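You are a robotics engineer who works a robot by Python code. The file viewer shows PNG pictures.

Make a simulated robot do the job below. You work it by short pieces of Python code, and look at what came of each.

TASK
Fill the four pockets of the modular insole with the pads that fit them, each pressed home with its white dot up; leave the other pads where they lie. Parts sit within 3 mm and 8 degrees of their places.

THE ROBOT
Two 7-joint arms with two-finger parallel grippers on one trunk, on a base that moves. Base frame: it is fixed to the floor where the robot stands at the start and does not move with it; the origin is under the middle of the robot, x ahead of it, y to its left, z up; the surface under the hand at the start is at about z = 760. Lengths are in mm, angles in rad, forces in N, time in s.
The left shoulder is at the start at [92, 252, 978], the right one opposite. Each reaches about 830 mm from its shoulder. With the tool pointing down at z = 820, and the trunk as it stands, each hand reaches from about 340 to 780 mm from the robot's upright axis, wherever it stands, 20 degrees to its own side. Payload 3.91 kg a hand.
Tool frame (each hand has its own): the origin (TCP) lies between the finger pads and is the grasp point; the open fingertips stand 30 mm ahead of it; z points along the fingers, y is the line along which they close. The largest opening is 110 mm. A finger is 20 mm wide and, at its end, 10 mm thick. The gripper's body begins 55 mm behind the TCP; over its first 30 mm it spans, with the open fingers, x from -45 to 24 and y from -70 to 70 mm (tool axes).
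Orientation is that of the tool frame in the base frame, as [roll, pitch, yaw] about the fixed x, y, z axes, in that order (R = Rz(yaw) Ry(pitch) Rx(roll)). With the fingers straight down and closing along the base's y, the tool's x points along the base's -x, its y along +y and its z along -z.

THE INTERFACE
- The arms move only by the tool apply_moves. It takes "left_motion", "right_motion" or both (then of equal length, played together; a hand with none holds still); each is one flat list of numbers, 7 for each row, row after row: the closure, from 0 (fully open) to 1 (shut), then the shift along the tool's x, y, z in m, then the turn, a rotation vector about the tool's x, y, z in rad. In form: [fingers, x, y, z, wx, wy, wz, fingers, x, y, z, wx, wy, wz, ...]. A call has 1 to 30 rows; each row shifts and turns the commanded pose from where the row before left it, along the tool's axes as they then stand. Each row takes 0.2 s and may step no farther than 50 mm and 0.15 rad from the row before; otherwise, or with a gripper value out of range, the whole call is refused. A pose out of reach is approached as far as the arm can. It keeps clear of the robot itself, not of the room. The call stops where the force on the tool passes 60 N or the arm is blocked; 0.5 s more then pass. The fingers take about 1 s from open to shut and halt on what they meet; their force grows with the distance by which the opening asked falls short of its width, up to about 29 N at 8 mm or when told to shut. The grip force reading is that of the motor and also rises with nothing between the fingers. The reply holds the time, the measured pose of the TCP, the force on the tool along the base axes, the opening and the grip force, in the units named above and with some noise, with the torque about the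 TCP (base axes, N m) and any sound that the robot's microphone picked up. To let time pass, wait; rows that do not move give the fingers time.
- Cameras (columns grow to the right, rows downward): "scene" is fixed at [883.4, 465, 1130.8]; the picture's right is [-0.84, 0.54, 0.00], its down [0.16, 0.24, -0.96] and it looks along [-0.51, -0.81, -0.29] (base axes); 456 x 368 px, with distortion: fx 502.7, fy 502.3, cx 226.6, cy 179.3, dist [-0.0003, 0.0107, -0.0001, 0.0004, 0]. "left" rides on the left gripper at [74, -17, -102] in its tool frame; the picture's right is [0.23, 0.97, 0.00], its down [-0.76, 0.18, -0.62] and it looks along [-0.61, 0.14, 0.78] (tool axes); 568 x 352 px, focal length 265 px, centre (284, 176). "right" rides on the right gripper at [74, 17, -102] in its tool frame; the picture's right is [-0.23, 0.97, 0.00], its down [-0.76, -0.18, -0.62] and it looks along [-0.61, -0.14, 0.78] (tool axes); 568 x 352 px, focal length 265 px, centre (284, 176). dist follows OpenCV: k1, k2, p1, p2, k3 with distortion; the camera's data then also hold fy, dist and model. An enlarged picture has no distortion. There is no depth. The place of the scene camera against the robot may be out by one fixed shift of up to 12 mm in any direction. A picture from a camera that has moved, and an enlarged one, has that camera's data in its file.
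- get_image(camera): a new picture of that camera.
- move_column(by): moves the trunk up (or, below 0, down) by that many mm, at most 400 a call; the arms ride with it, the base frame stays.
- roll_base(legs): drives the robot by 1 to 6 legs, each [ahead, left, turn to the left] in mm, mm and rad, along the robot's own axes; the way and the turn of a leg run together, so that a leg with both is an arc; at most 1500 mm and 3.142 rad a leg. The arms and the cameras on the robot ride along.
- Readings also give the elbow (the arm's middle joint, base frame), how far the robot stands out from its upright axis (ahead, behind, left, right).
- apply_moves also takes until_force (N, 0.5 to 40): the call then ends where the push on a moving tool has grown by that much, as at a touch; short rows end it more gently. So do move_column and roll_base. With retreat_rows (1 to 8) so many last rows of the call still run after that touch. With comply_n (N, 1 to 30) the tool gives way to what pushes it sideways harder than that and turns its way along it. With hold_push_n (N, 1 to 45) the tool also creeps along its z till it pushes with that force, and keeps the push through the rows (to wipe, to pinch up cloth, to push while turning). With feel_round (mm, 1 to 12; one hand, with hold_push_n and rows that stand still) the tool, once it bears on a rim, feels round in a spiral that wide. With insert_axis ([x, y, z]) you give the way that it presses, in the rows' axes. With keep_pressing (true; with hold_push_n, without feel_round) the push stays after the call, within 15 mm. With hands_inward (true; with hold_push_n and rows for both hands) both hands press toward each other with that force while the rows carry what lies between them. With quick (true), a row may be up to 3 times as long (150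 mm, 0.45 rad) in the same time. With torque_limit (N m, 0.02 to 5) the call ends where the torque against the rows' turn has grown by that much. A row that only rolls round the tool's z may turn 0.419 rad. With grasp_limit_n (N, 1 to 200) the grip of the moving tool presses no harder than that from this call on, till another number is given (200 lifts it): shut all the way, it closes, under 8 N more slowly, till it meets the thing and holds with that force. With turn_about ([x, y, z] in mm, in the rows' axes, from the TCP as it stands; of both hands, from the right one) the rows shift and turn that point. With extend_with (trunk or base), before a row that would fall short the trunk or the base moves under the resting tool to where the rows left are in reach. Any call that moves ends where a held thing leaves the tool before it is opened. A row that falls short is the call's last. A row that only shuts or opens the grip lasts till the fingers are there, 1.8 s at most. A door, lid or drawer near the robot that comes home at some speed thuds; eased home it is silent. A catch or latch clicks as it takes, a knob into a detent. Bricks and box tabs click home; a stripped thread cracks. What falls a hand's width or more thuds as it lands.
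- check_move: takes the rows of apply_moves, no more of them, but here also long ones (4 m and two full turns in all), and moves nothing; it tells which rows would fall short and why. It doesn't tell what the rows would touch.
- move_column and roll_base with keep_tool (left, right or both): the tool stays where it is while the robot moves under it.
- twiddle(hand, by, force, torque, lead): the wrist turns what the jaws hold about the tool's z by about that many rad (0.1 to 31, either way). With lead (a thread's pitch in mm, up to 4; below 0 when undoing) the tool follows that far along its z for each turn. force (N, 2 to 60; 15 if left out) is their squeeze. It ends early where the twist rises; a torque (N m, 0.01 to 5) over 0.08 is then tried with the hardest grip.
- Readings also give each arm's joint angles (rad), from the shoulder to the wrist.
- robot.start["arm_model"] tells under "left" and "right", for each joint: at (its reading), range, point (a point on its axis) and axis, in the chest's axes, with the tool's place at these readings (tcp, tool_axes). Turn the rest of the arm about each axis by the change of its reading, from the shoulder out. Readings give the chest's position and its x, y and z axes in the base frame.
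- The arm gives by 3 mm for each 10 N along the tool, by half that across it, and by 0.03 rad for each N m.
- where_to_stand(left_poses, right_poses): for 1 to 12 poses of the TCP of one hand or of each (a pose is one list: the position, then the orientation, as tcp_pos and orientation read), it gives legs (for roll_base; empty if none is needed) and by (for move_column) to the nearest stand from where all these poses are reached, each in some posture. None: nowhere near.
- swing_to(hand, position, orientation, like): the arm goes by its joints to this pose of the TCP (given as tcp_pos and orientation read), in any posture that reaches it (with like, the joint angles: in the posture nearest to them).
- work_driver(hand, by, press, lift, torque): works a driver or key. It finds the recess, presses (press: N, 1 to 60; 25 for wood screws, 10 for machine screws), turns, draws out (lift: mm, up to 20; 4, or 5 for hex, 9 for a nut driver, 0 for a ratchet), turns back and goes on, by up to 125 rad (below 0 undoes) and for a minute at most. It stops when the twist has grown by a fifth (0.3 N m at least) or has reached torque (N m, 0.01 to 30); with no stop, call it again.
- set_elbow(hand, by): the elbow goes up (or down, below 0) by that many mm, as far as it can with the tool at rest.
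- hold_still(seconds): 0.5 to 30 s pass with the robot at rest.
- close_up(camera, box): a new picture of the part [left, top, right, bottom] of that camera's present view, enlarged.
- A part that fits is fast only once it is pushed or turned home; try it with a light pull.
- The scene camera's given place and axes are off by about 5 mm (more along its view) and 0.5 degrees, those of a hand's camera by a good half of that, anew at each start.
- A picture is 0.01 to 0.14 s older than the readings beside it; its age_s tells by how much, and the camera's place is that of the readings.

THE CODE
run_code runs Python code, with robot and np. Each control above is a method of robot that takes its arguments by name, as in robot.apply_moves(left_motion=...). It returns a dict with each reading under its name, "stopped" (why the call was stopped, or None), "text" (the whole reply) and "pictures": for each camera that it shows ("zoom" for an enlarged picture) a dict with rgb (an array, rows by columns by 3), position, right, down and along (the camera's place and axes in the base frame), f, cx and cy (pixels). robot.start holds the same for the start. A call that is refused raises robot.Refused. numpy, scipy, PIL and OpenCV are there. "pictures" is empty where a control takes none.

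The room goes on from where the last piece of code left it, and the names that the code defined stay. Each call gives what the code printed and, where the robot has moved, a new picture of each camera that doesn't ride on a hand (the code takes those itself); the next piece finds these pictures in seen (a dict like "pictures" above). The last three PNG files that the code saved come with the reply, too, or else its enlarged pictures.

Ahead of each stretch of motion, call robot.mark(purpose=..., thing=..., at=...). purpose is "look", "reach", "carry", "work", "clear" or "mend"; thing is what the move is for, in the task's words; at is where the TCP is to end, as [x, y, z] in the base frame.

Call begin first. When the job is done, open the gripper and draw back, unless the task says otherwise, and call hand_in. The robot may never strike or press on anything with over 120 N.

Request:
begin()

```text
The code runs in /workdir/runs/start0.
t: 0.0
left_tcp_pos: [501.9, 92.9, 1103.4]
left_orientation: [-3.141, 0.001, 3.14]
left_wrist_force: [0.6, 0.2, -0.1]
left_wrist_torque: [0.0, -0.04, 0.0]
left_finger_gap: 109.9
left_gripper_force: 0.2
left_joint angles: [2.765, 0.328, -1.393, 1.328, -1.11, 2.011, -1.988]
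left_elbow: [366.7, 330.6, 1152.7]
right_tcp_pos: [409.3, -282.9, 1015.9]
right_orientation: [-3.141, 0.001, 3.141]
right_wrist_force: [-0.5, 0.1, 0.2]
right_wrist_torque: [-0.01, 0.0, -0.01]
right_finger_gap: 109.9
right_gripper_force: 0.1
right_joint angles: [0.379, 2.309, 0.689, 2.016, 2.34, -1.518, 0.785]
right_elbow: [176.4, -485.3, 1200.7]
trunk travel left (down, up): [-236.0, 278.0]
robot x, y, heading: [2.3, -2.0, -0.001]
stands out: [550.0, 322.0, 404.0, 566.0]
chest position: [76.3, 0.8, 990.7]
chest axes: [[0.7992, 0.0, -0.6011], [0.0, 1.0, 0.0], [0.6011, 0.0, 0.7992]]
at 0 s; pictures: scene
```

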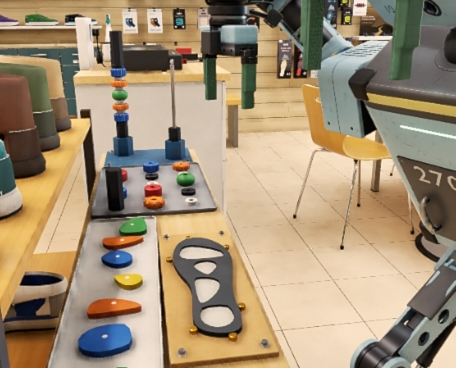

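```python
from PIL import Image
import json
print(robot.start.keys())
def save(p,name,scale=1):
    im=Image.fromarray(np.asarray(p['rgb']).astype(np.uint8))
    if scale!=1: im=im.resize((int(im.width*scale),int(im.height*scale)),Image.LANCZOS)
    im.save(name)
def cam(p): return {k:(np.round(v,4).tolist() if not isinstance(v,str) else v) for k,v in p.items() if k!='rgb'}
L0=robot.get_image(camera='left')['pictures']['left']
R0=robot.get_image(camera='right')['pictures']['right']
print(cam(L0));print(cam(R0))
save(L0,'L0.png',2);save(R0,'R0.png',2)
Z0=robot.close_up(camera='scene',box=[50,200,290,368])['pictures']['zoom']
print(cam(Z0),Z0['rgb'].shape)
save(Z0,'Z0.png')
print(robot.start['arm_model'])
```

```text
dict_keys(['stopped', 'text', 't', 'left_tcp_pos', 'left_orientation', 'left_wrist_force', 'left_wrist_torque', 'left_finger_gap', 'left_gripper_force', 'left_joint angles', 'left_elbow', 'right_tcp_pos', 'right_orientation', 'right_wrist_force', 'right_wrist_torque', 'right_finger_gap', 'right_gripper_force', 'right_joint angles', 'right_elbow', 'trunk travel left (down, up)', 'robot x, y, heading', 'stands out', 'chest position', 'chest axes', 'pictures', 'arm_model'])
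{'position': [427.7, 76.2, 1206.6], 'right': [-0.2263, 0.974, 0.0019], 'down': [0.7616, 0.1757, 0.6238], 'along': [0.6072, 0.1425, -0.7816], 'f': 265.1, 'cx': 284.0, 'cy': 176.0, 'age_s': 0.024}
{'position': [336.0, -265.1, 1118.8], 'right': [0.2284, 0.9735, 0.0003], 'down': [0.7619, -0.179, 0.6225], 'along': [0.6061, -0.142, -0.7826], 'f': 265.1, 'cx': 284.0, 'cy': 176.0, 'age_s': 0.048}
{'position': [883.4, 465.0, 1130.8], 'right': [-0.8445, 0.5356, 0.0], 'down': [0.1553, 0.2449, -0.957], 'along': [-0.5125, -0.8082, -0.29], 'f': 954.9, 'cx': 335.5, 'cy': 11.0, 'age_s': 0.041} (373, 456, 3)
{'left': {'at': [2.76408, 0.32777, -1.3926, 1.32872, -1.10951, 2.00992, -1.98793], 'range': [[-1.15192, 2.96706], [-0.40143, 2.56563], [-2.56563, 2.56563], [0.03491, 2.51327], [-2.86234, 2.86234], [-2.00713, 2.00713], [-3.00197, 3.00197]], 'point': [[20.0, 182.0, 0.0], [20.0, 252.0, 0.0], [54.9, 284.1, 87.9], [134.7, 331.2, 303.7], [148.9, 265.9, 381.8], [156.6, 93.1, 498.9], [189.7, 93.1, 454.9]], 'axis': [[0.0, -1.0, 0.0], [-0.9296, 0.0, 0.3687], [-0.3491, -0.322, -0.8801], [0.9359, -0.1678, -0.3098], [-0.0371, 0.8275, -0.5603], [0.7303, 0.4052, 0.55], [-0.6016, 0.0001, 0.7988]], 'slides': [False, False, False, False, False, False, False], 'tcp': [270.9, 93.1, 347.1], 'tool_axes': [[-0.7988, -0.0001, -0.6016], [0.0, 1.0, -0.0001], [0.6016, -0.0001, -0.7988]]}, 'right': {'at': [0.37891, 2.30925, 0.69028, 2.01638, 2.33961, -1.51791, 0.7847], 'range': [[-1.15192, 2.96706], [-0.40143, 2.56563], [-2.56563, 2.56563], [0.03491, 2.51327], [-2.86234, 2.86234], [-2.00713, 2.00713], [-3.00197, 3.00197]], 'point': [[20.0, -182.0, 0.0], [20.0, -252.0, 0.0], [-4.9, -325.8, 62.4], [-46.6, -485.3, 229.8], [12.3, -430.4, 293.7], [137.0, -283.0, 373.6], [170.0, -283.0, 329.6]], 'axis': [[0.0, -1.0,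 0.0], [-0.9291, 0.0, -0.3699], [-0.249, -0.7395, 0.6254], [-0.8025, 0.519, 0.2943], [0.5966, 0.7055, 0.3825], [0.5645, -0.7077, 0.4248], [0.6011, -0.0001, -0.7991]], 'slides': [False, False, False, False, False, False, False], 'tcp': [251.2, -283.0, 221.8], 'tool_axes': [[-0.7991, 0.0001, -0.6011], [0.0001, 1.0, -0.0001], [0.6011, -0.0001, -0.7991]]}}
at 0 s; pictures: L0.png, R0.png, Z0.png
```

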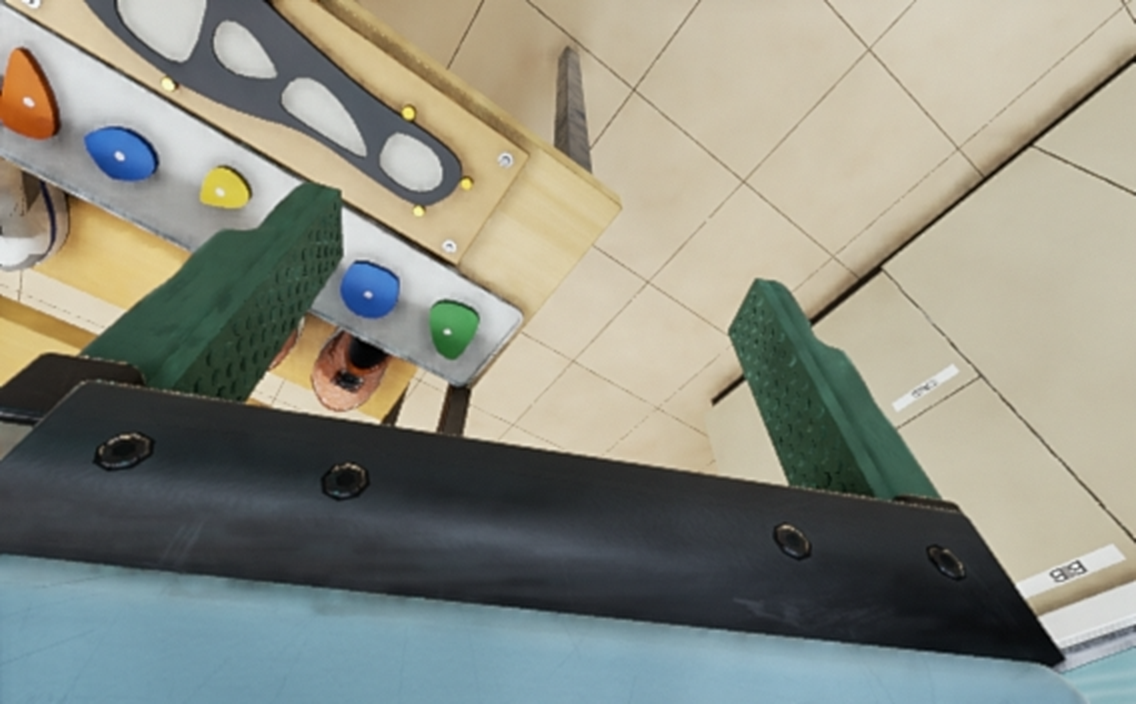

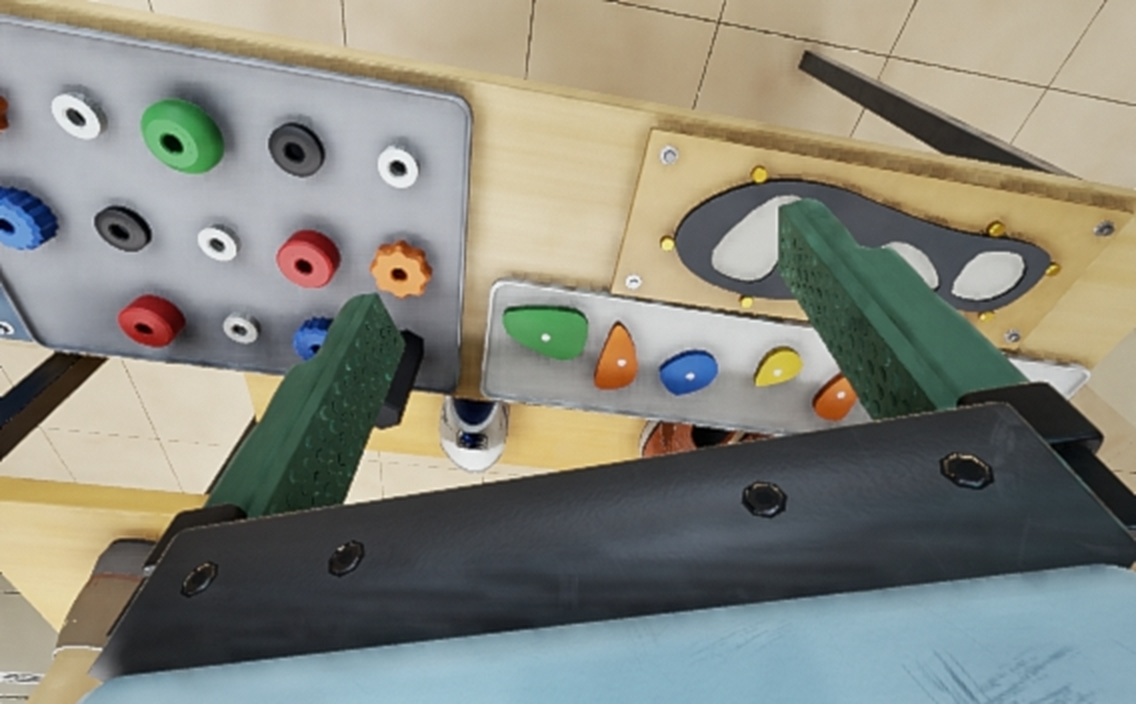

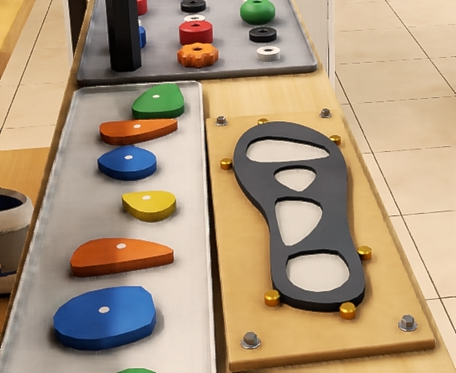

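```python
import cv2
def cu(c,box): return robot.close_up(camera=c,box=box)['pictures']['zoom']
ZL1=cu('left',[30,0,150,80]); ZL2=cu('left',[130,30,250,110]); ZL3=cu('left',[0,15,135,110]); ZL4=cu('left',[155,110,275,200])
for z in (ZL1,ZL2,ZL3,ZL4): print(cam(z),z['rgb'].shape)
def tile(ps,name,cols=2):
    ims=[np.asarray(p['rgb'] if isinstance(p,dict) else p).astype(np.uint8) for p in ps]
    h=max(i.shape[0] for i in ims);w=max(i.shape[1] for i in ims)
    rows=(len(ims)+cols-1)//cols
    o=np.zeros((rows*h,cols*w,3),np.uint8)
    for k,i in enumerate(ims): o[(k//cols)*h:(k//cols)*h+i.shape[0],(k%cols)*w:(k%cols)*w+i.shape[1]]=i
    Image.fromarray(o).save(name)
tile([ZL1,ZL2,ZL3,ZL4],'a.png')
ZR1=cu('right',[240,130,340,210]); ZR2=cu('right',[320,150,440,225]); ZR3=cu('right',[320,70,440,160]); ZR4=cu('right',[430,95,550,175])
tile([ZR1,ZR2,ZR3,ZR4],'b.png')
ZS1=cu('scene',[85,210,165,275]); ZS2=cu('scene',[65,268,165,368]); ZS3=cu('scene',[160,225,250,295]); ZS4=cu('scene',[170,275,260,350])
tile([ZS1,ZS2,ZS3,ZS4],'c.png')
```

```text
{'position': [427.7, 76.2, 1206.6], 'right': [-0.2263, 0.974, 0.0019], 'down': [0.7616, 0.1757, 0.6238], 'along': [0.6072, 0.1425, -0.7816], 'f': 1166.6, 'cx': 1137.6, 'cy': 774.4, 'age_s': 0.024} (352, 568, 3)
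{'position': [427.7, 76.2, 1206.6], 'right': [-0.2263, 0.974, 0.0019], 'down': [0.7616, 0.1757, 0.6238], 'along': [0.6072, 0.1425, -0.7816], 'f': 1166.6, 'cx': 697.6, 'cy': 642.4, 'age_s': 0.024} (352, 568, 3)
{'position': [427.7, 76.2, 1206.6], 'right': [-0.2263, 0.974, 0.0019], 'down': [0.7616, 0.1757, 0.6238], 'along': [0.6072, 0.1425, -0.7816], 'f': 982.4, 'cx': 1052.3, 'cy': 596.5, 'age_s': 0.024} (352, 568, 3)
{'position': [427.7, 76.2, 1206.6], 'right': [-0.2263, 0.974, 0.0019], 'down': [0.7616, 0.1757, 0.6238], 'along': [0.6072, 0.1425, -0.7816], 'f': 1037.0, 'cx': 553.9, 'cy': 258.1, 'age_s': 0.024} (352, 568, 3)
at 0 s; pictures: a.png, b.png, c.png
```

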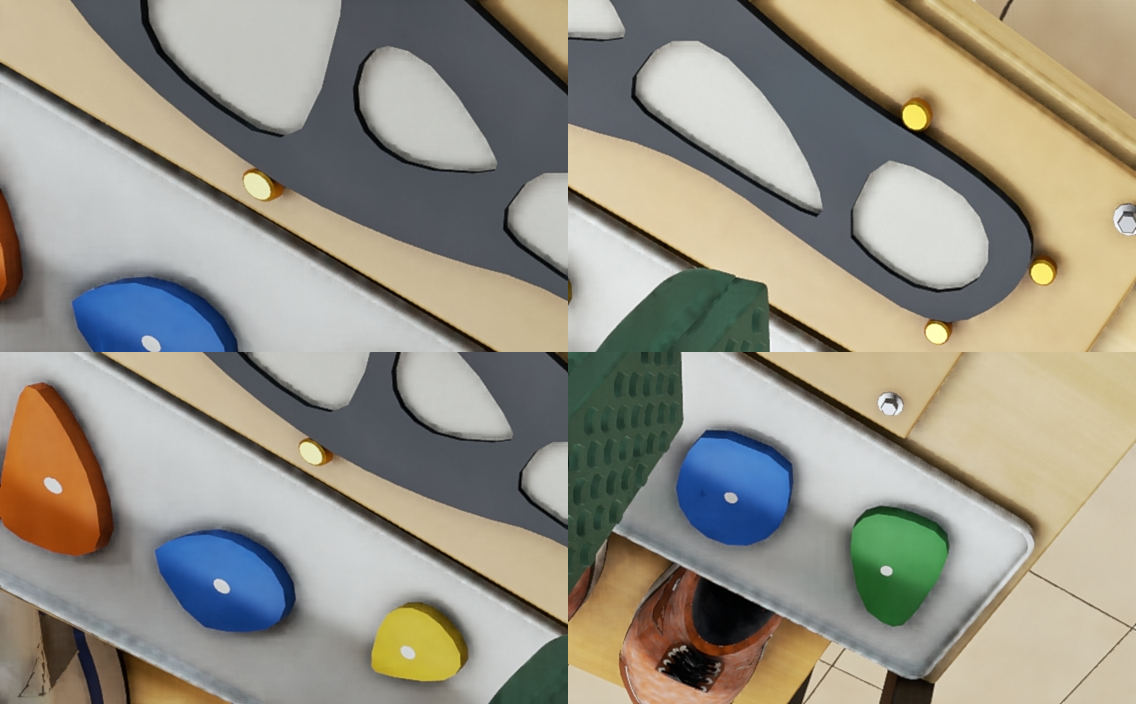

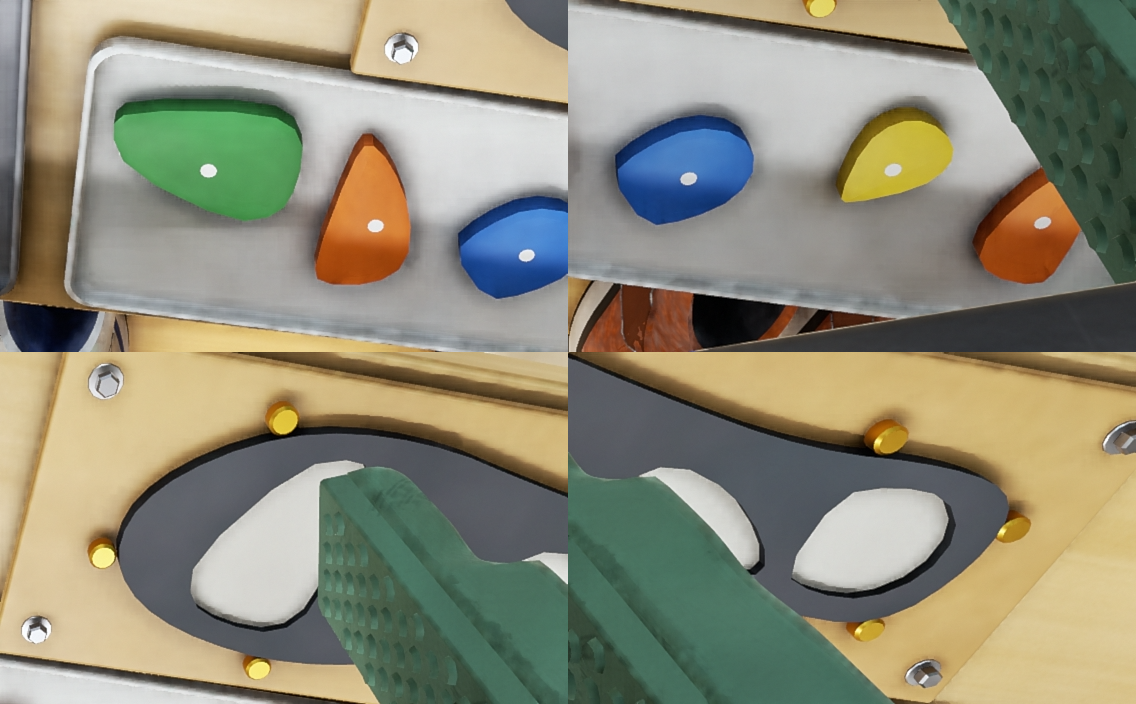

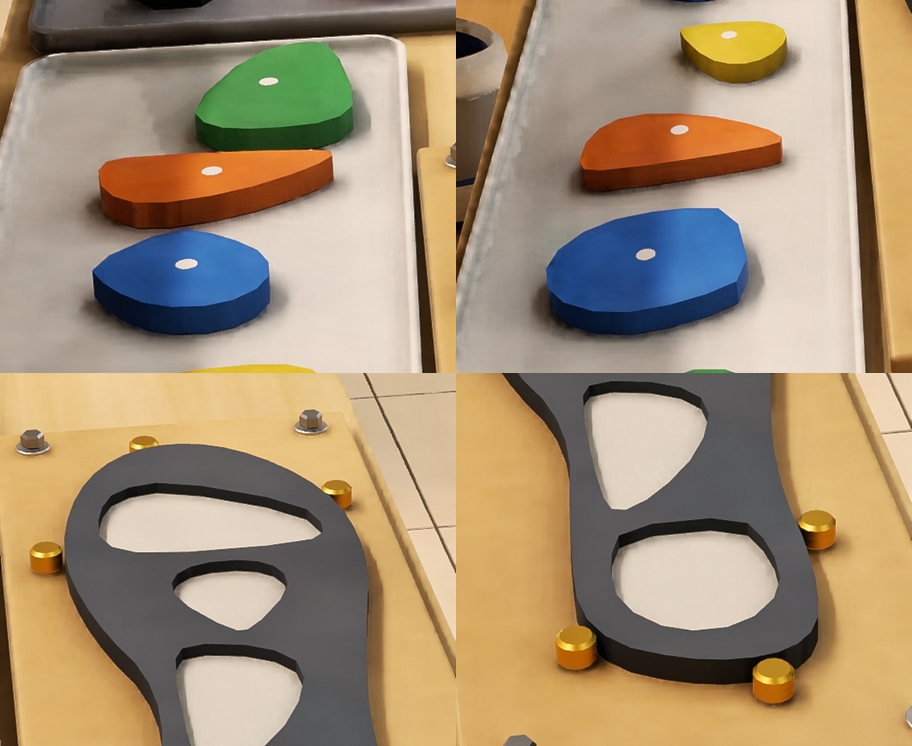

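```python
def ray(p,u,v):
    d=np.array(p['right'])*(u-p['cx'])/p['f']+np.array(p['down'])*(v-p['cy'])/p.get('fy',p['f'])+np.array(p['along'])
    return np.array(p['position'],float),d/np.linalg.norm(d)
def onz(p,u,v,z):
    o,d=ray(p,u,v); return o+d*(z-o[2])/d[2]
def proj(p,X):
    X=np.asarray(X,float)-np.array(p['position'])
    a=X@np.array(p['along'])
    return np.stack([p['cx']+p['f']*(X@np.array(p['right']))/a,p['cy']+p.get('fy',p['f'])*(X@np.array(p['down']))/a],-1)
def tri(obs):
    A=np.zeros((3,3));b=np.zeros(3);rs=[]
    for p,u,v in obs:
        o,d=ray(p,u,v);M=np.eye(3)-np.outer(d,d);A+=M;b+=M@o;rs.append((o,M))
    X=np.linalg.solve(A,b)
    return X,[round(float(np.linalg.norm(M@(X-o))),1) for o,M in rs]
pts={
'green1':[(ZR1,208,170.5),(ZS1,268,81.5)],
'orange1':[(ZL3,53,485-352),(ZR1,375.5,226),(ZS1,211,171)],
'blue1':[(ZL3,221.5,586-352),(ZR1,527,255.5),(ZS1,186,264)],
'yellow':[(ZL3,407.5,652.5-352),(ZR2,893-568,170),(ZS2,728.5-456,35)],
'orange2':[(ZR2,1042.5-568,223),(ZS2,679-456,130)],
'blue2':[(ZL4,730.5-568,497.5-352),(ZS2,645.5-456,254.5)],
'pegA':[(ZL1,258,185),(ZR3,257,669-352),(ZS3,45,549-373)],
'pegH1':[(ZL2,915-568,117),(ZR4,890-568,440-352),(ZS4,817-456,519-373)],
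'pegH2':[(ZL2,1043-568,273),(ZR4,1015-568,529-352),(ZS4,773-456,669-373)],
'pegH3':[(ZL2,937-568,333),(ZR4,869-568,630-352),(ZS4,575-456,635-373)],
'screwF':[(ZL4,890-568,405-352),(ZR4,928-568,675-352)],
}
for k,o in pts.items():
    X,r=tri(o);print(k,X.round(1),r, tri(o[:2])[0].round(1),tri(o[:2])[1])
```

```text
green1 [ 574.4 -339.4  789.4] [1.2, 1.2] [ 574.4 -339.4  789.4] [1.2, 1.2]
orange1 [ 614.  -286.   787.8] [0.5, 0.8, 1.3] [ 613.3 -285.5  787.8] [0.2, 0.2]
blue1 [ 642.2 -232.7  786.8] [0.2, 0.8, 0.8] [ 641.6 -232.4  787. ] [0.4, 0.4]
yellow [ 655.5 -161.8  785.7] [0.4, 0.6, 0.2] [ 655.3 -161.7  785.8] [0.5, 0.5]
orange2 [ 695.6 -107.4  784.1] [0.3, 0.3] [ 695.6 -107.4  784.1] [0.3, 0.3]
blue2 [730.7 -44.8 783. ] [0.9, 0.9] [730.7 -44.8 783. ] [0.9, 0.9]
pegA [ 577.8 -184.8  786.4] [0.6, 0.5, 0.4] [ 578.5 -185.   785.2] [0.0, 0.0]
pegH1 [558.2 -15.  784.4] [1.4, 1.6, 2.3] [560.1 -15.3 782.3] [0.2, 0.2]
pegH2 [603.1  33.6 783.2] [1.4, 1.1, 1.8] [604.6  33.5 781.8] [0.5, 0.5]
pegH3 [635.8  -3.4 783.5] [1.2, 0.8, 1.3] [637.1  -3.5 782.2] [0.6, 0.6]
screwF [666.2  24.6 779.5] [0.7, 0.7] [666.2  24.6 779.5] [0.7, 0.7]
at 0 s; pictures: none, as the robot has not moved
```

```python
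def rect(p,z,x0,x1,y0,y1,s=3):
    # top-down: image right = -y, image up = +x
    xs=np.arange(x1,x0,-1/s);ys=np.arange(y1,y0,-1/s)
    X,Y=np.meshgrid(xs,ys,indexing='ij')
    uv=proj(p,np.stack([X,Y,np.full_like(X,z)],-1)).astype(np.float32)
    return cv2.remap(np.asarray(p['rgb']).astype(np.uint8),uv[...,0],uv[...,1],cv2.INTER_CUBIC)
def rectm(ps,z,*a,**k):
    o=None
    for p in ps:
        r=rect(p,z,*a,**k)
        q=dict(p);m=np.zeros_like(np.asarray(p['rgb']));m[2:-2,2:-2]=255;q['rgb']=m
        m=rect(q,z,*a,**k)[...,0]>250
        if o is None:o=r
        else:o[m]=r[m]
    return o
def grid(im,x0,x1,y0,y1,s,step=50):
    im=im.copy()
    for x in range(int(np.ceil(x0/step)*step),int(x1),step):
        v=int((x1-x)*s);cv2.line(im,(0,v),(10,v),(255,0,0),1);cv2.putText(im,str(x),(12,v+4),0,0.4,(255,0,0),1)
    for y in range(int(np.ceil(y0/step)*step),int(y1),step):
        u=int((y1-y)*s);cv2.line(im,(u,0),(u,10),(255,0,0),1);cv2.putText(im,str(y),(u-10,22),0,0.4,(255,0,0),1)
    return im
B=(440,830,-420,100)
Image.fromarray(grid(rectm([L0,ZL1,ZL2,ZL3,ZL4],781,*B,s=2.4),*B,2.4)).save('a.png')
Image.fromarray(grid(rectm([R0,ZR1,ZR2,ZR3,ZR4],783,*B,s=2.4),*B,2.4)).save('b.png')
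Image.fromarray(grid(rectm([Z0,ZS1,ZS2,ZS3,ZS4],783,*B,s=2.4),*B,2.4)).save('c.png')
```

```text
at 0 s; pictures: a.png, b.png, c.png
```

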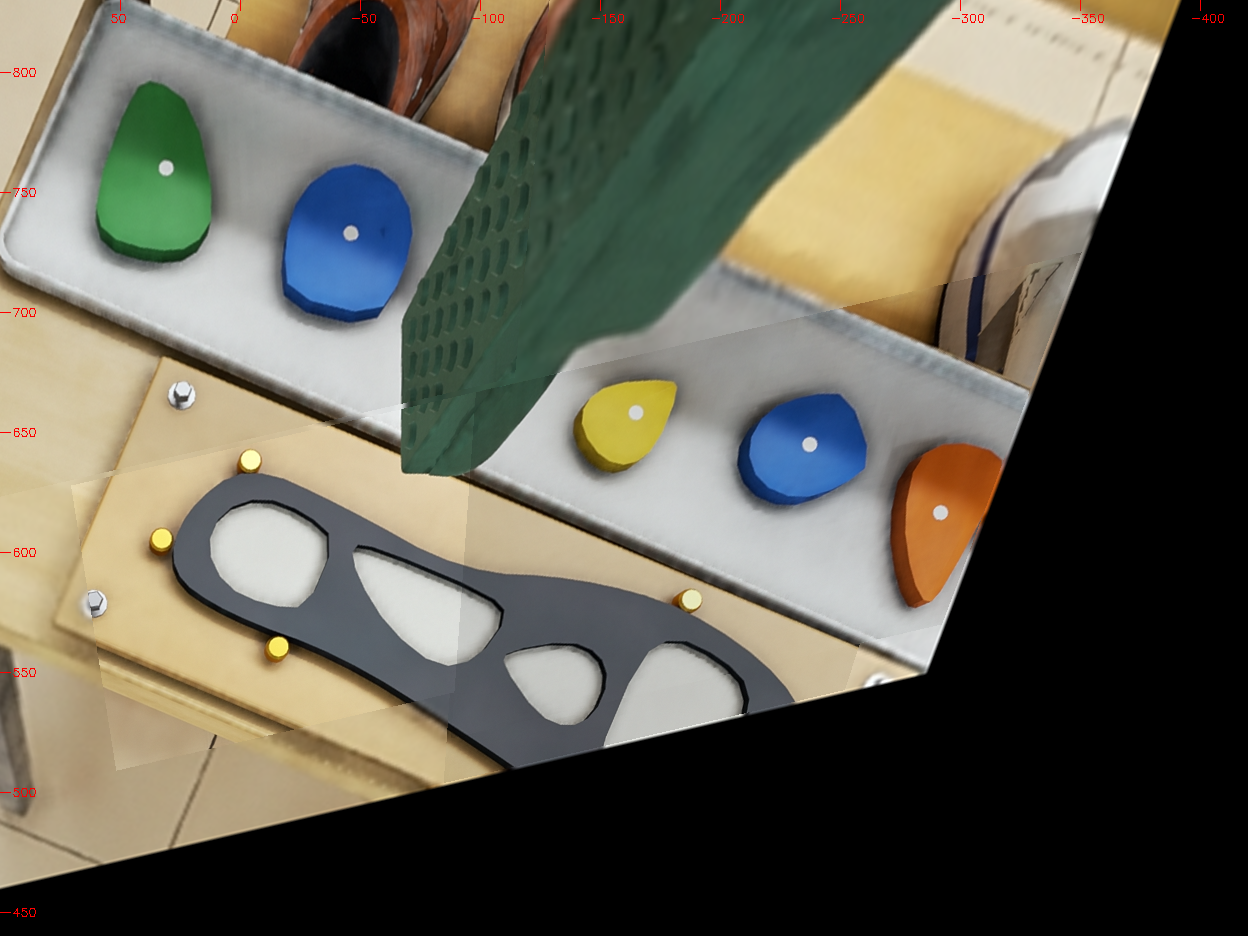

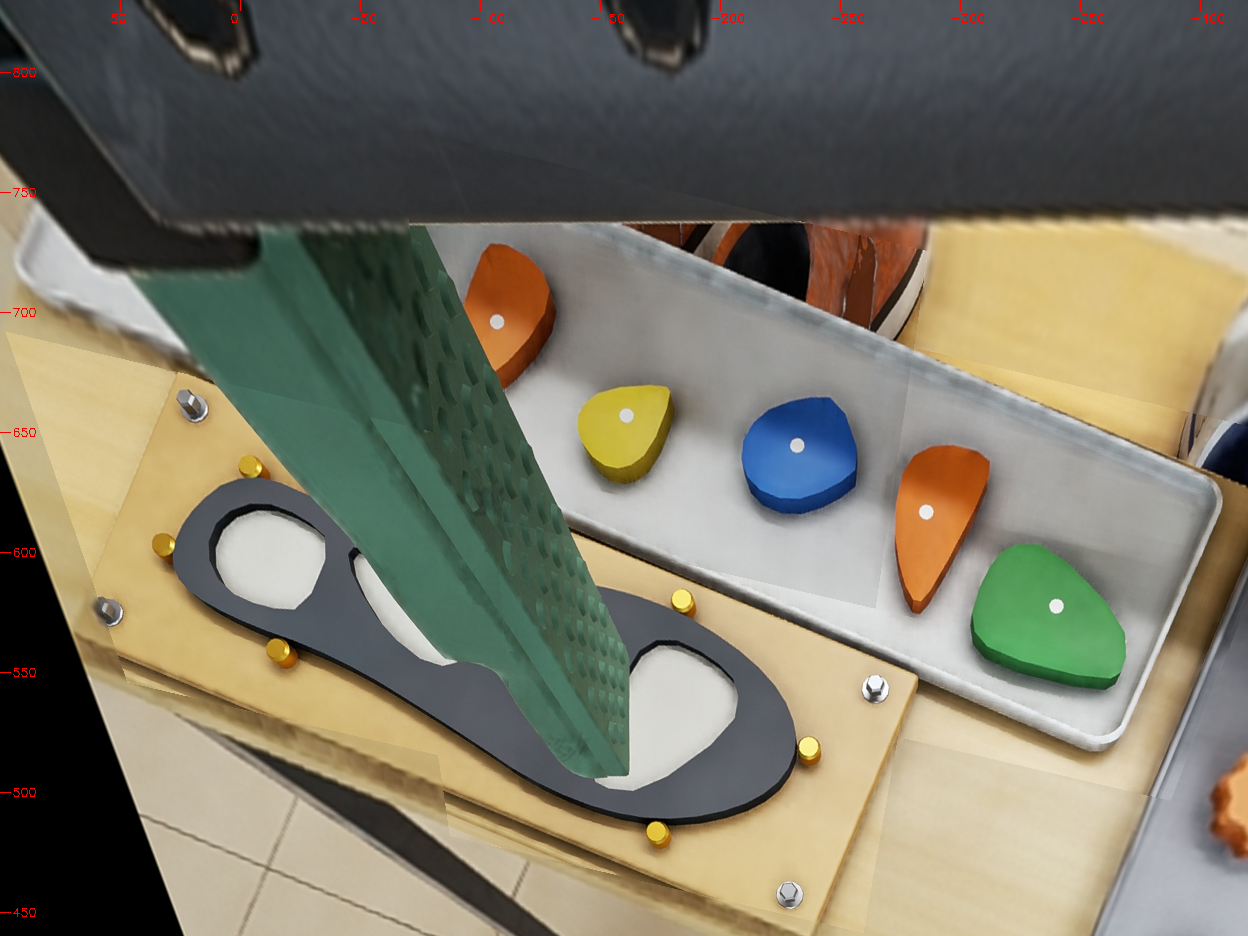

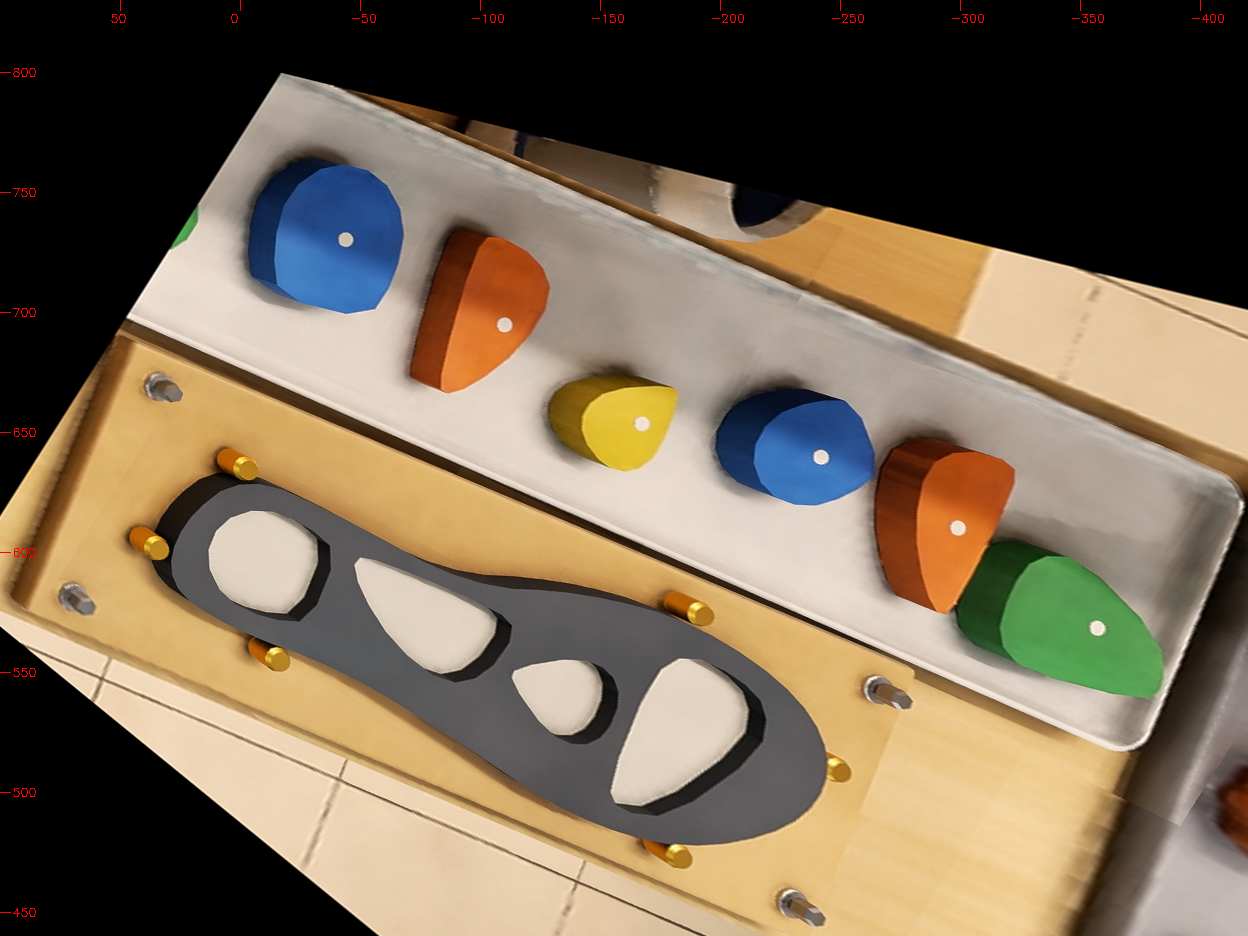

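```python
S0=robot.get_image(camera='scene')['pictures']['scene']
def zoom_at(c,base,X,mm=95,maxz=6):
    u,v=proj(base,X);H,W=base['rgb'].shape[:2]
    cs=np.array([proj(base,np.array(X)+[np.cos(a)*mm/2,np.sin(a)*mm/2,0]) for a in np.arange(0,6.28,.3)])
    w=max(np.ptp(cs[:,0]),np.ptp(cs[:,1])*W/H,W/maxz);w=min(w,W);h=w*H/W
    u=(cs[:,0].max()+cs[:,0].min())/2;v=(cs[:,1].max()+cs[:,1].min())/2
    l=np.clip(u-w/2,0,W-w);t=np.clip(v-h/2,0,H-h)
    return cu(c,[int(round(l)),int(round(t)),int(round(l+w)),int(round(t+h))])
P0={'green1':[574,-337,786],'orange1':[614,-288,786],'blue1':[642,-232,785],'yellow':[653,-160,784],'orange2':[698,-106,783],'blue2':[731,-45,782],'green2':[757,35,782],
'fore':[533,-180,785],'met':[547,-130,784],'arch':[579,-80,783],'heel':[598,-12,782]}
Zs={k:zoom_at('scene',S0,X) for k,X in P0.items() if k!='green2'}
Zl={k:zoom_at('left',L0,X) for k,X in P0.items() if k not in('green1','orange2')}
Zr={k:zoom_at('right',R0,X) for k,X in P0.items() if k in('green1','orange1','blue1','yellow','orange2','fore','heel')}
def rc(p,X,r=45,s=4.5): return rect(p,X[2],X[0]-r,X[0]+r,X[1]-r,X[1]+r,s)
tile([rc(Zs['fore'],P0['fore']),rc(Zs['green1'],P0['green1']),rc(Zr['green1'],P0['green1']),rc(Zl['green2'],P0['green2']),rc(Zr['fore'],P0['fore']),rc(Zl['fore'],P0['fore'])],'a.png',3)
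tile([rc(Zs['arch'],P0['arch']),rc(Zs['orange1'],P0['orange1']),rc(Zs['orange2'],P0['orange2']),rc(Zl['arch'],P0['arch']),rc(Zr['orange1'],P0['orange1']),rc(Zr['orange2'],P0['orange2'])],'b.png',3)
tile([rc(Zs['heel'],P0['heel']),rc(Zs['blue1'],P0['blue1']),rc(Zs['blue2'],P0['blue2']),rc(Zs['met'],P0['met']),rc(Zs['yellow'],P0['yellow']),rc(Zr['yellow'],P0['yellow'])],'c.png',3)
```

```text
at 0 s; pictures: a.png, b.png, c.png
```

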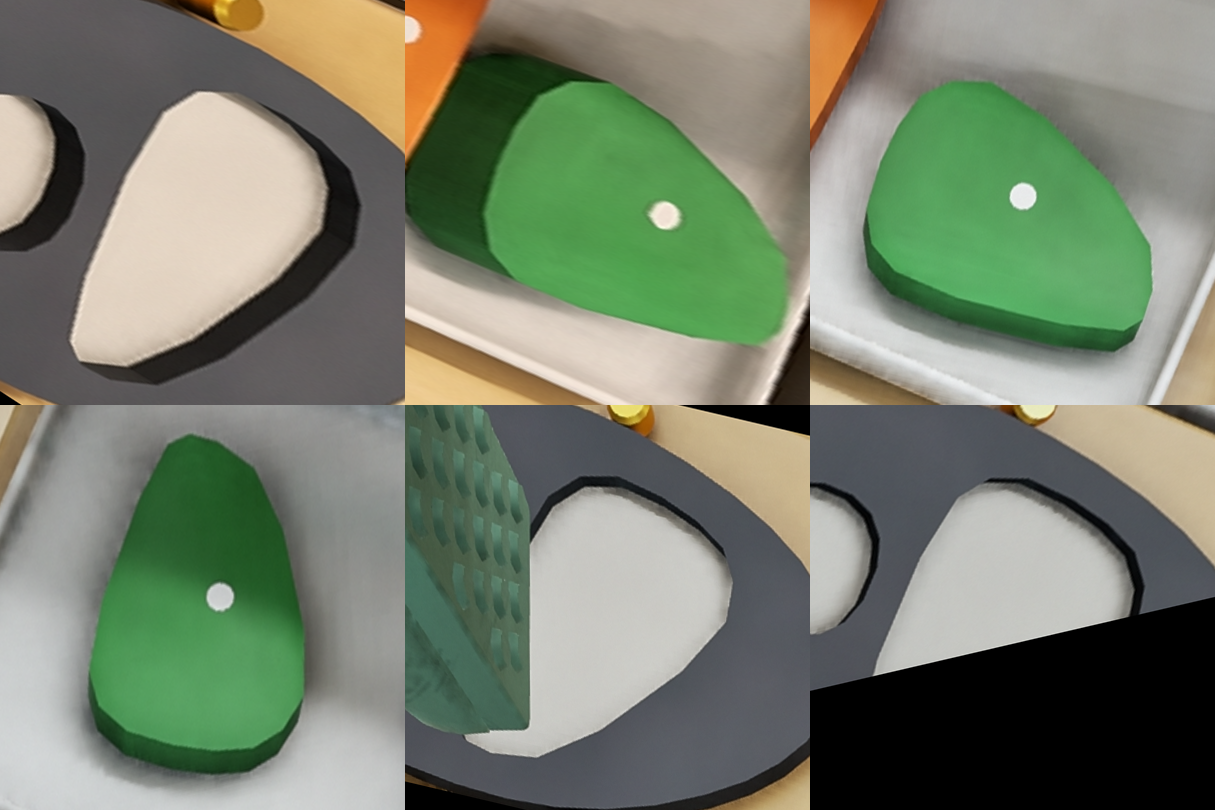

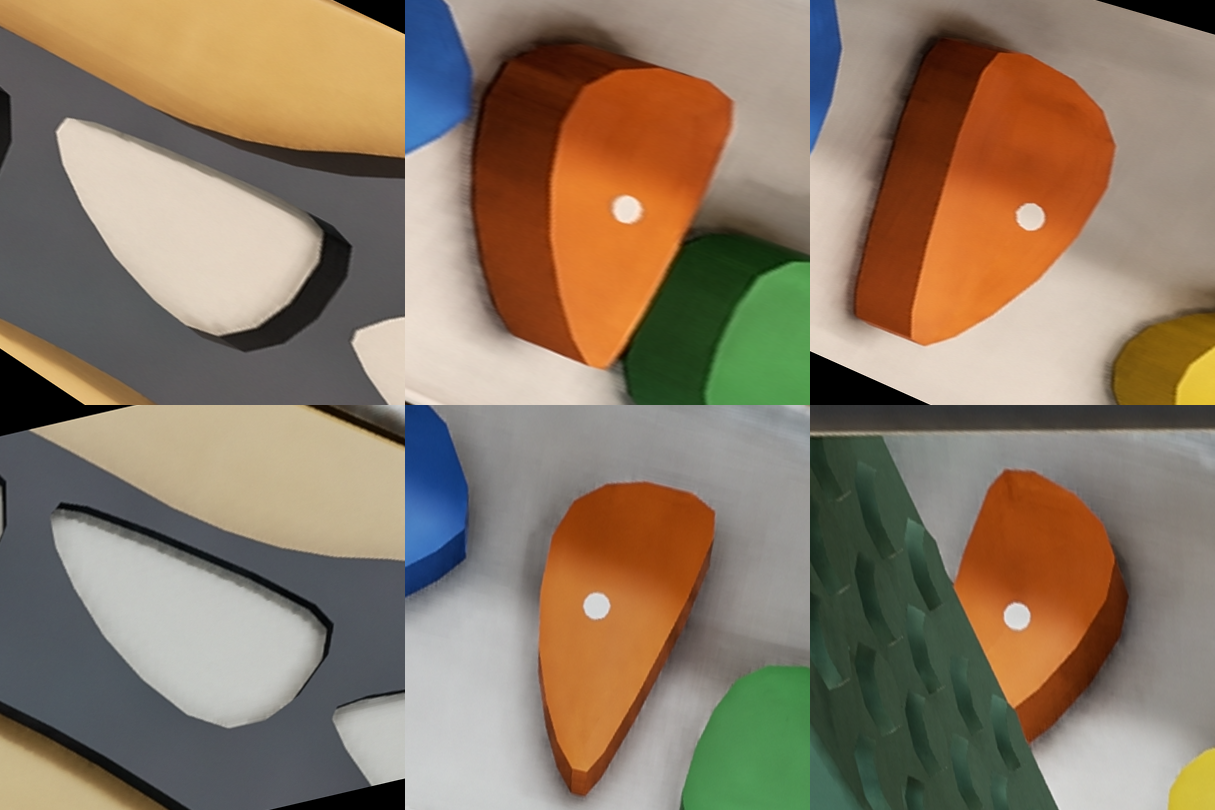

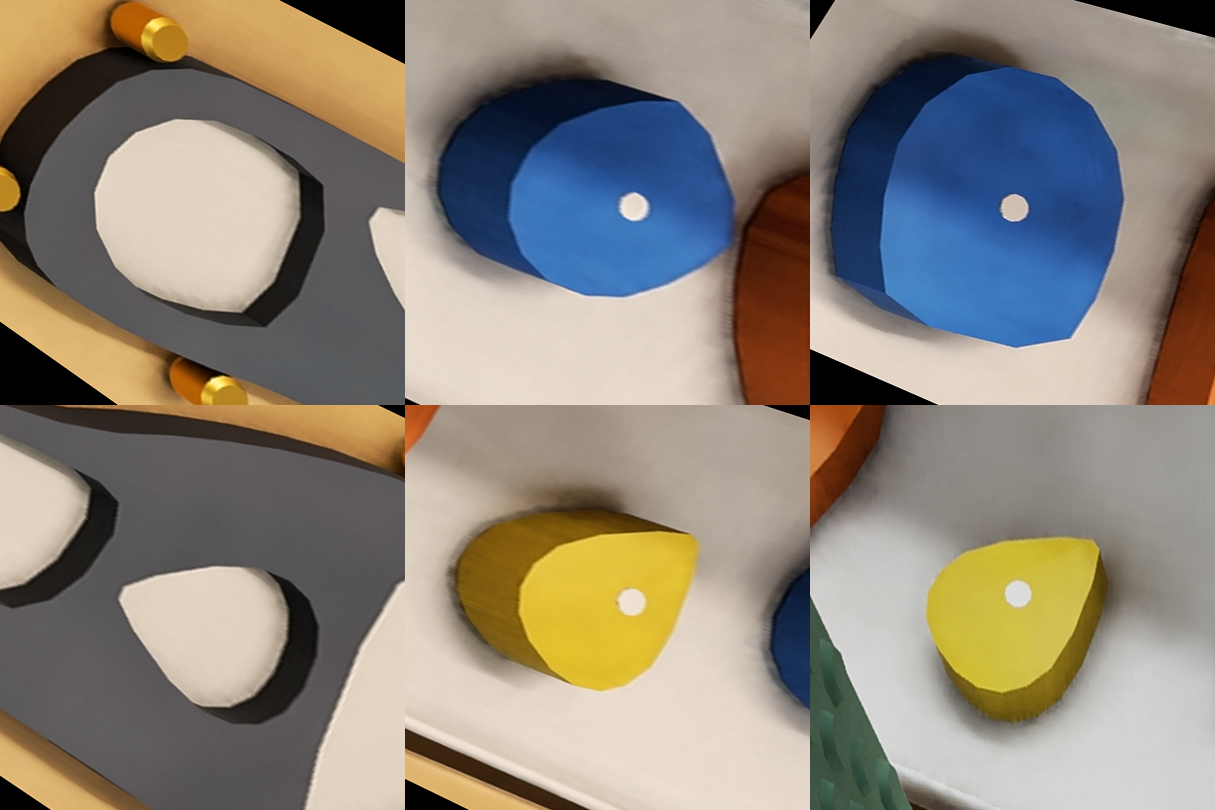

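```python
from scipy.spatial.transform import Rotation as Rot
from scipy.optimize import least_squares
from scipy import ndimage as ni
def padscore(rgb,name):
    f=rgb.astype(np.float32);r,g,b=f[...,0],f[...,1],f[...,2];s=f.max(-1)+8
    if name.startswith('green'): return (g-np.maximum(r,b))/s,0.17
    if name.startswith('orange'): return (r-g)/s,0.30
    if name.startswith('blue'): return (b-r)/s,0.38
    if name.startswith('yellow'): return (np.minimum(r,g*1.1)-b)/s,0.48
def comp(mask,uv):
    lab,n=ni.label(mask)
    u,v=int(uv[0]),int(uv[1])
    w=lab[max(v-12,0):v+12,max(u-12,0):u+12];w=w[w>0]
    return ni.binary_fill_holes(lab==np.bincount(w).argmax())
def contour(m,up):
    c=max(cv2.findContours(m.astype(np.uint8),cv2.RETR_EXTERNAL,cv2.CHAIN_APPROX_NONE)[0],key=len)[:,0].astype(float)
    return (c+.5)/up-.5
def padmask(p,name,X,up=3):
    im=cv2.GaussianBlur(np.asarray(p['rgb']).astype(np.float32),(0,0),0.7)
    im=cv2.resize(im,None,fx=up,fy=up,interpolation=cv2.INTER_LINEAR)
    s,t=padscore(im,name)
    m=ni.binary_fill_holes(cv2.morphologyEx((s>t).astype(np.uint8),cv2.MORPH_OPEN,np.ones((5,5),np.uint8)))
    m=comp(m,proj(p,X)*up)
    inner=ni.binary_erosion(m,iterations=8)
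    mn=im.min(-1);hi=np.percentile(mn[inner],99.8);lo=np.median(mn[inner])
    d=inner&(mn>(hi+lo)/2+0.1*(hi-lo));lab,n=ni.label(d);d=lab==(np.bincount(lab[lab>0]).argmax())
    v,u=ni.center_of_mass(d)
    return contour(m,up),np.array([(u+.5)/up-.5,(v+.5)/up-.5])
def pocketmask(p,X,up=3):
    im=cv2.GaussianBlur(np.asarray(p['rgb']).astype(np.float32),(0,0),0.6)
    g=cv2.resize(im.mean(-1),None,fx=up,fy=up,interpolation=cv2.INTER_LINEAR)
    w=comp(g>135,proj(p,X)*up)
    dist=ni.distance_transform_edt(~w)
    ppm=up*p['f']/np.linalg.norm(np.array(X)-p['position'])
    top=np.median(g[(dist>3.5*ppm)&(dist<5*ppm)]);dk=np.percentile(g[(dist>0)&(dist<3*ppm)],4)
    d=(g<(top+dk)/2)&(dist<4.6*ppm)
    lab,n=ni.label(d);keep=np.zeros_like(d)
    for i in range(1,n+1):
        mm=lab==i
        if dist[mm].min()<1.0*ppm and mm.sum()>3*ppm*ppm: keep|=mm
    m=cv2.morphologyEx((w|keep).astype(np.uint8),cv2.MORPH_CLOSE,np.ones((15,15),np.uint8))
    return contour(m,up),contour(w,up)
pockets=['fore','met','arch','heel']
obs={};vis=[]
for cn,Z in (('s',Zs),('l',Zl),('r',Zr)):
    for k,p in Z.items():
        if (cn,k) in (('l','fore'),('r','fore')): continue
        c,d=pocketmask(p,P0[k]) if k in pockets else padmask(p,k,P0[k])
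        obs[cn,k]=(p,c,d)
        im=np.asarray(p['rgb']).astype(np.uint8).copy()
        cv2.polylines(im,[cv2.convexHull(np.round(c*8).astype(np.int32))],True,(255,0,255),1,cv2.LINE_AA,3)
        if k not in pockets: cv2.circle(im,tuple(np.round(d).astype(int)),2,(255,0,0),-1)
        u,v=(c.max(0)+c.min(0))/2
        im=cv2.getRectSubPix(im,(310,270),(u,v));vis.append(im)
tile(vis[:12],'a.png',4);tile(vis[12:],'b.png',4)
```

```text
at 0 s; pictures: a.png, b.png
```

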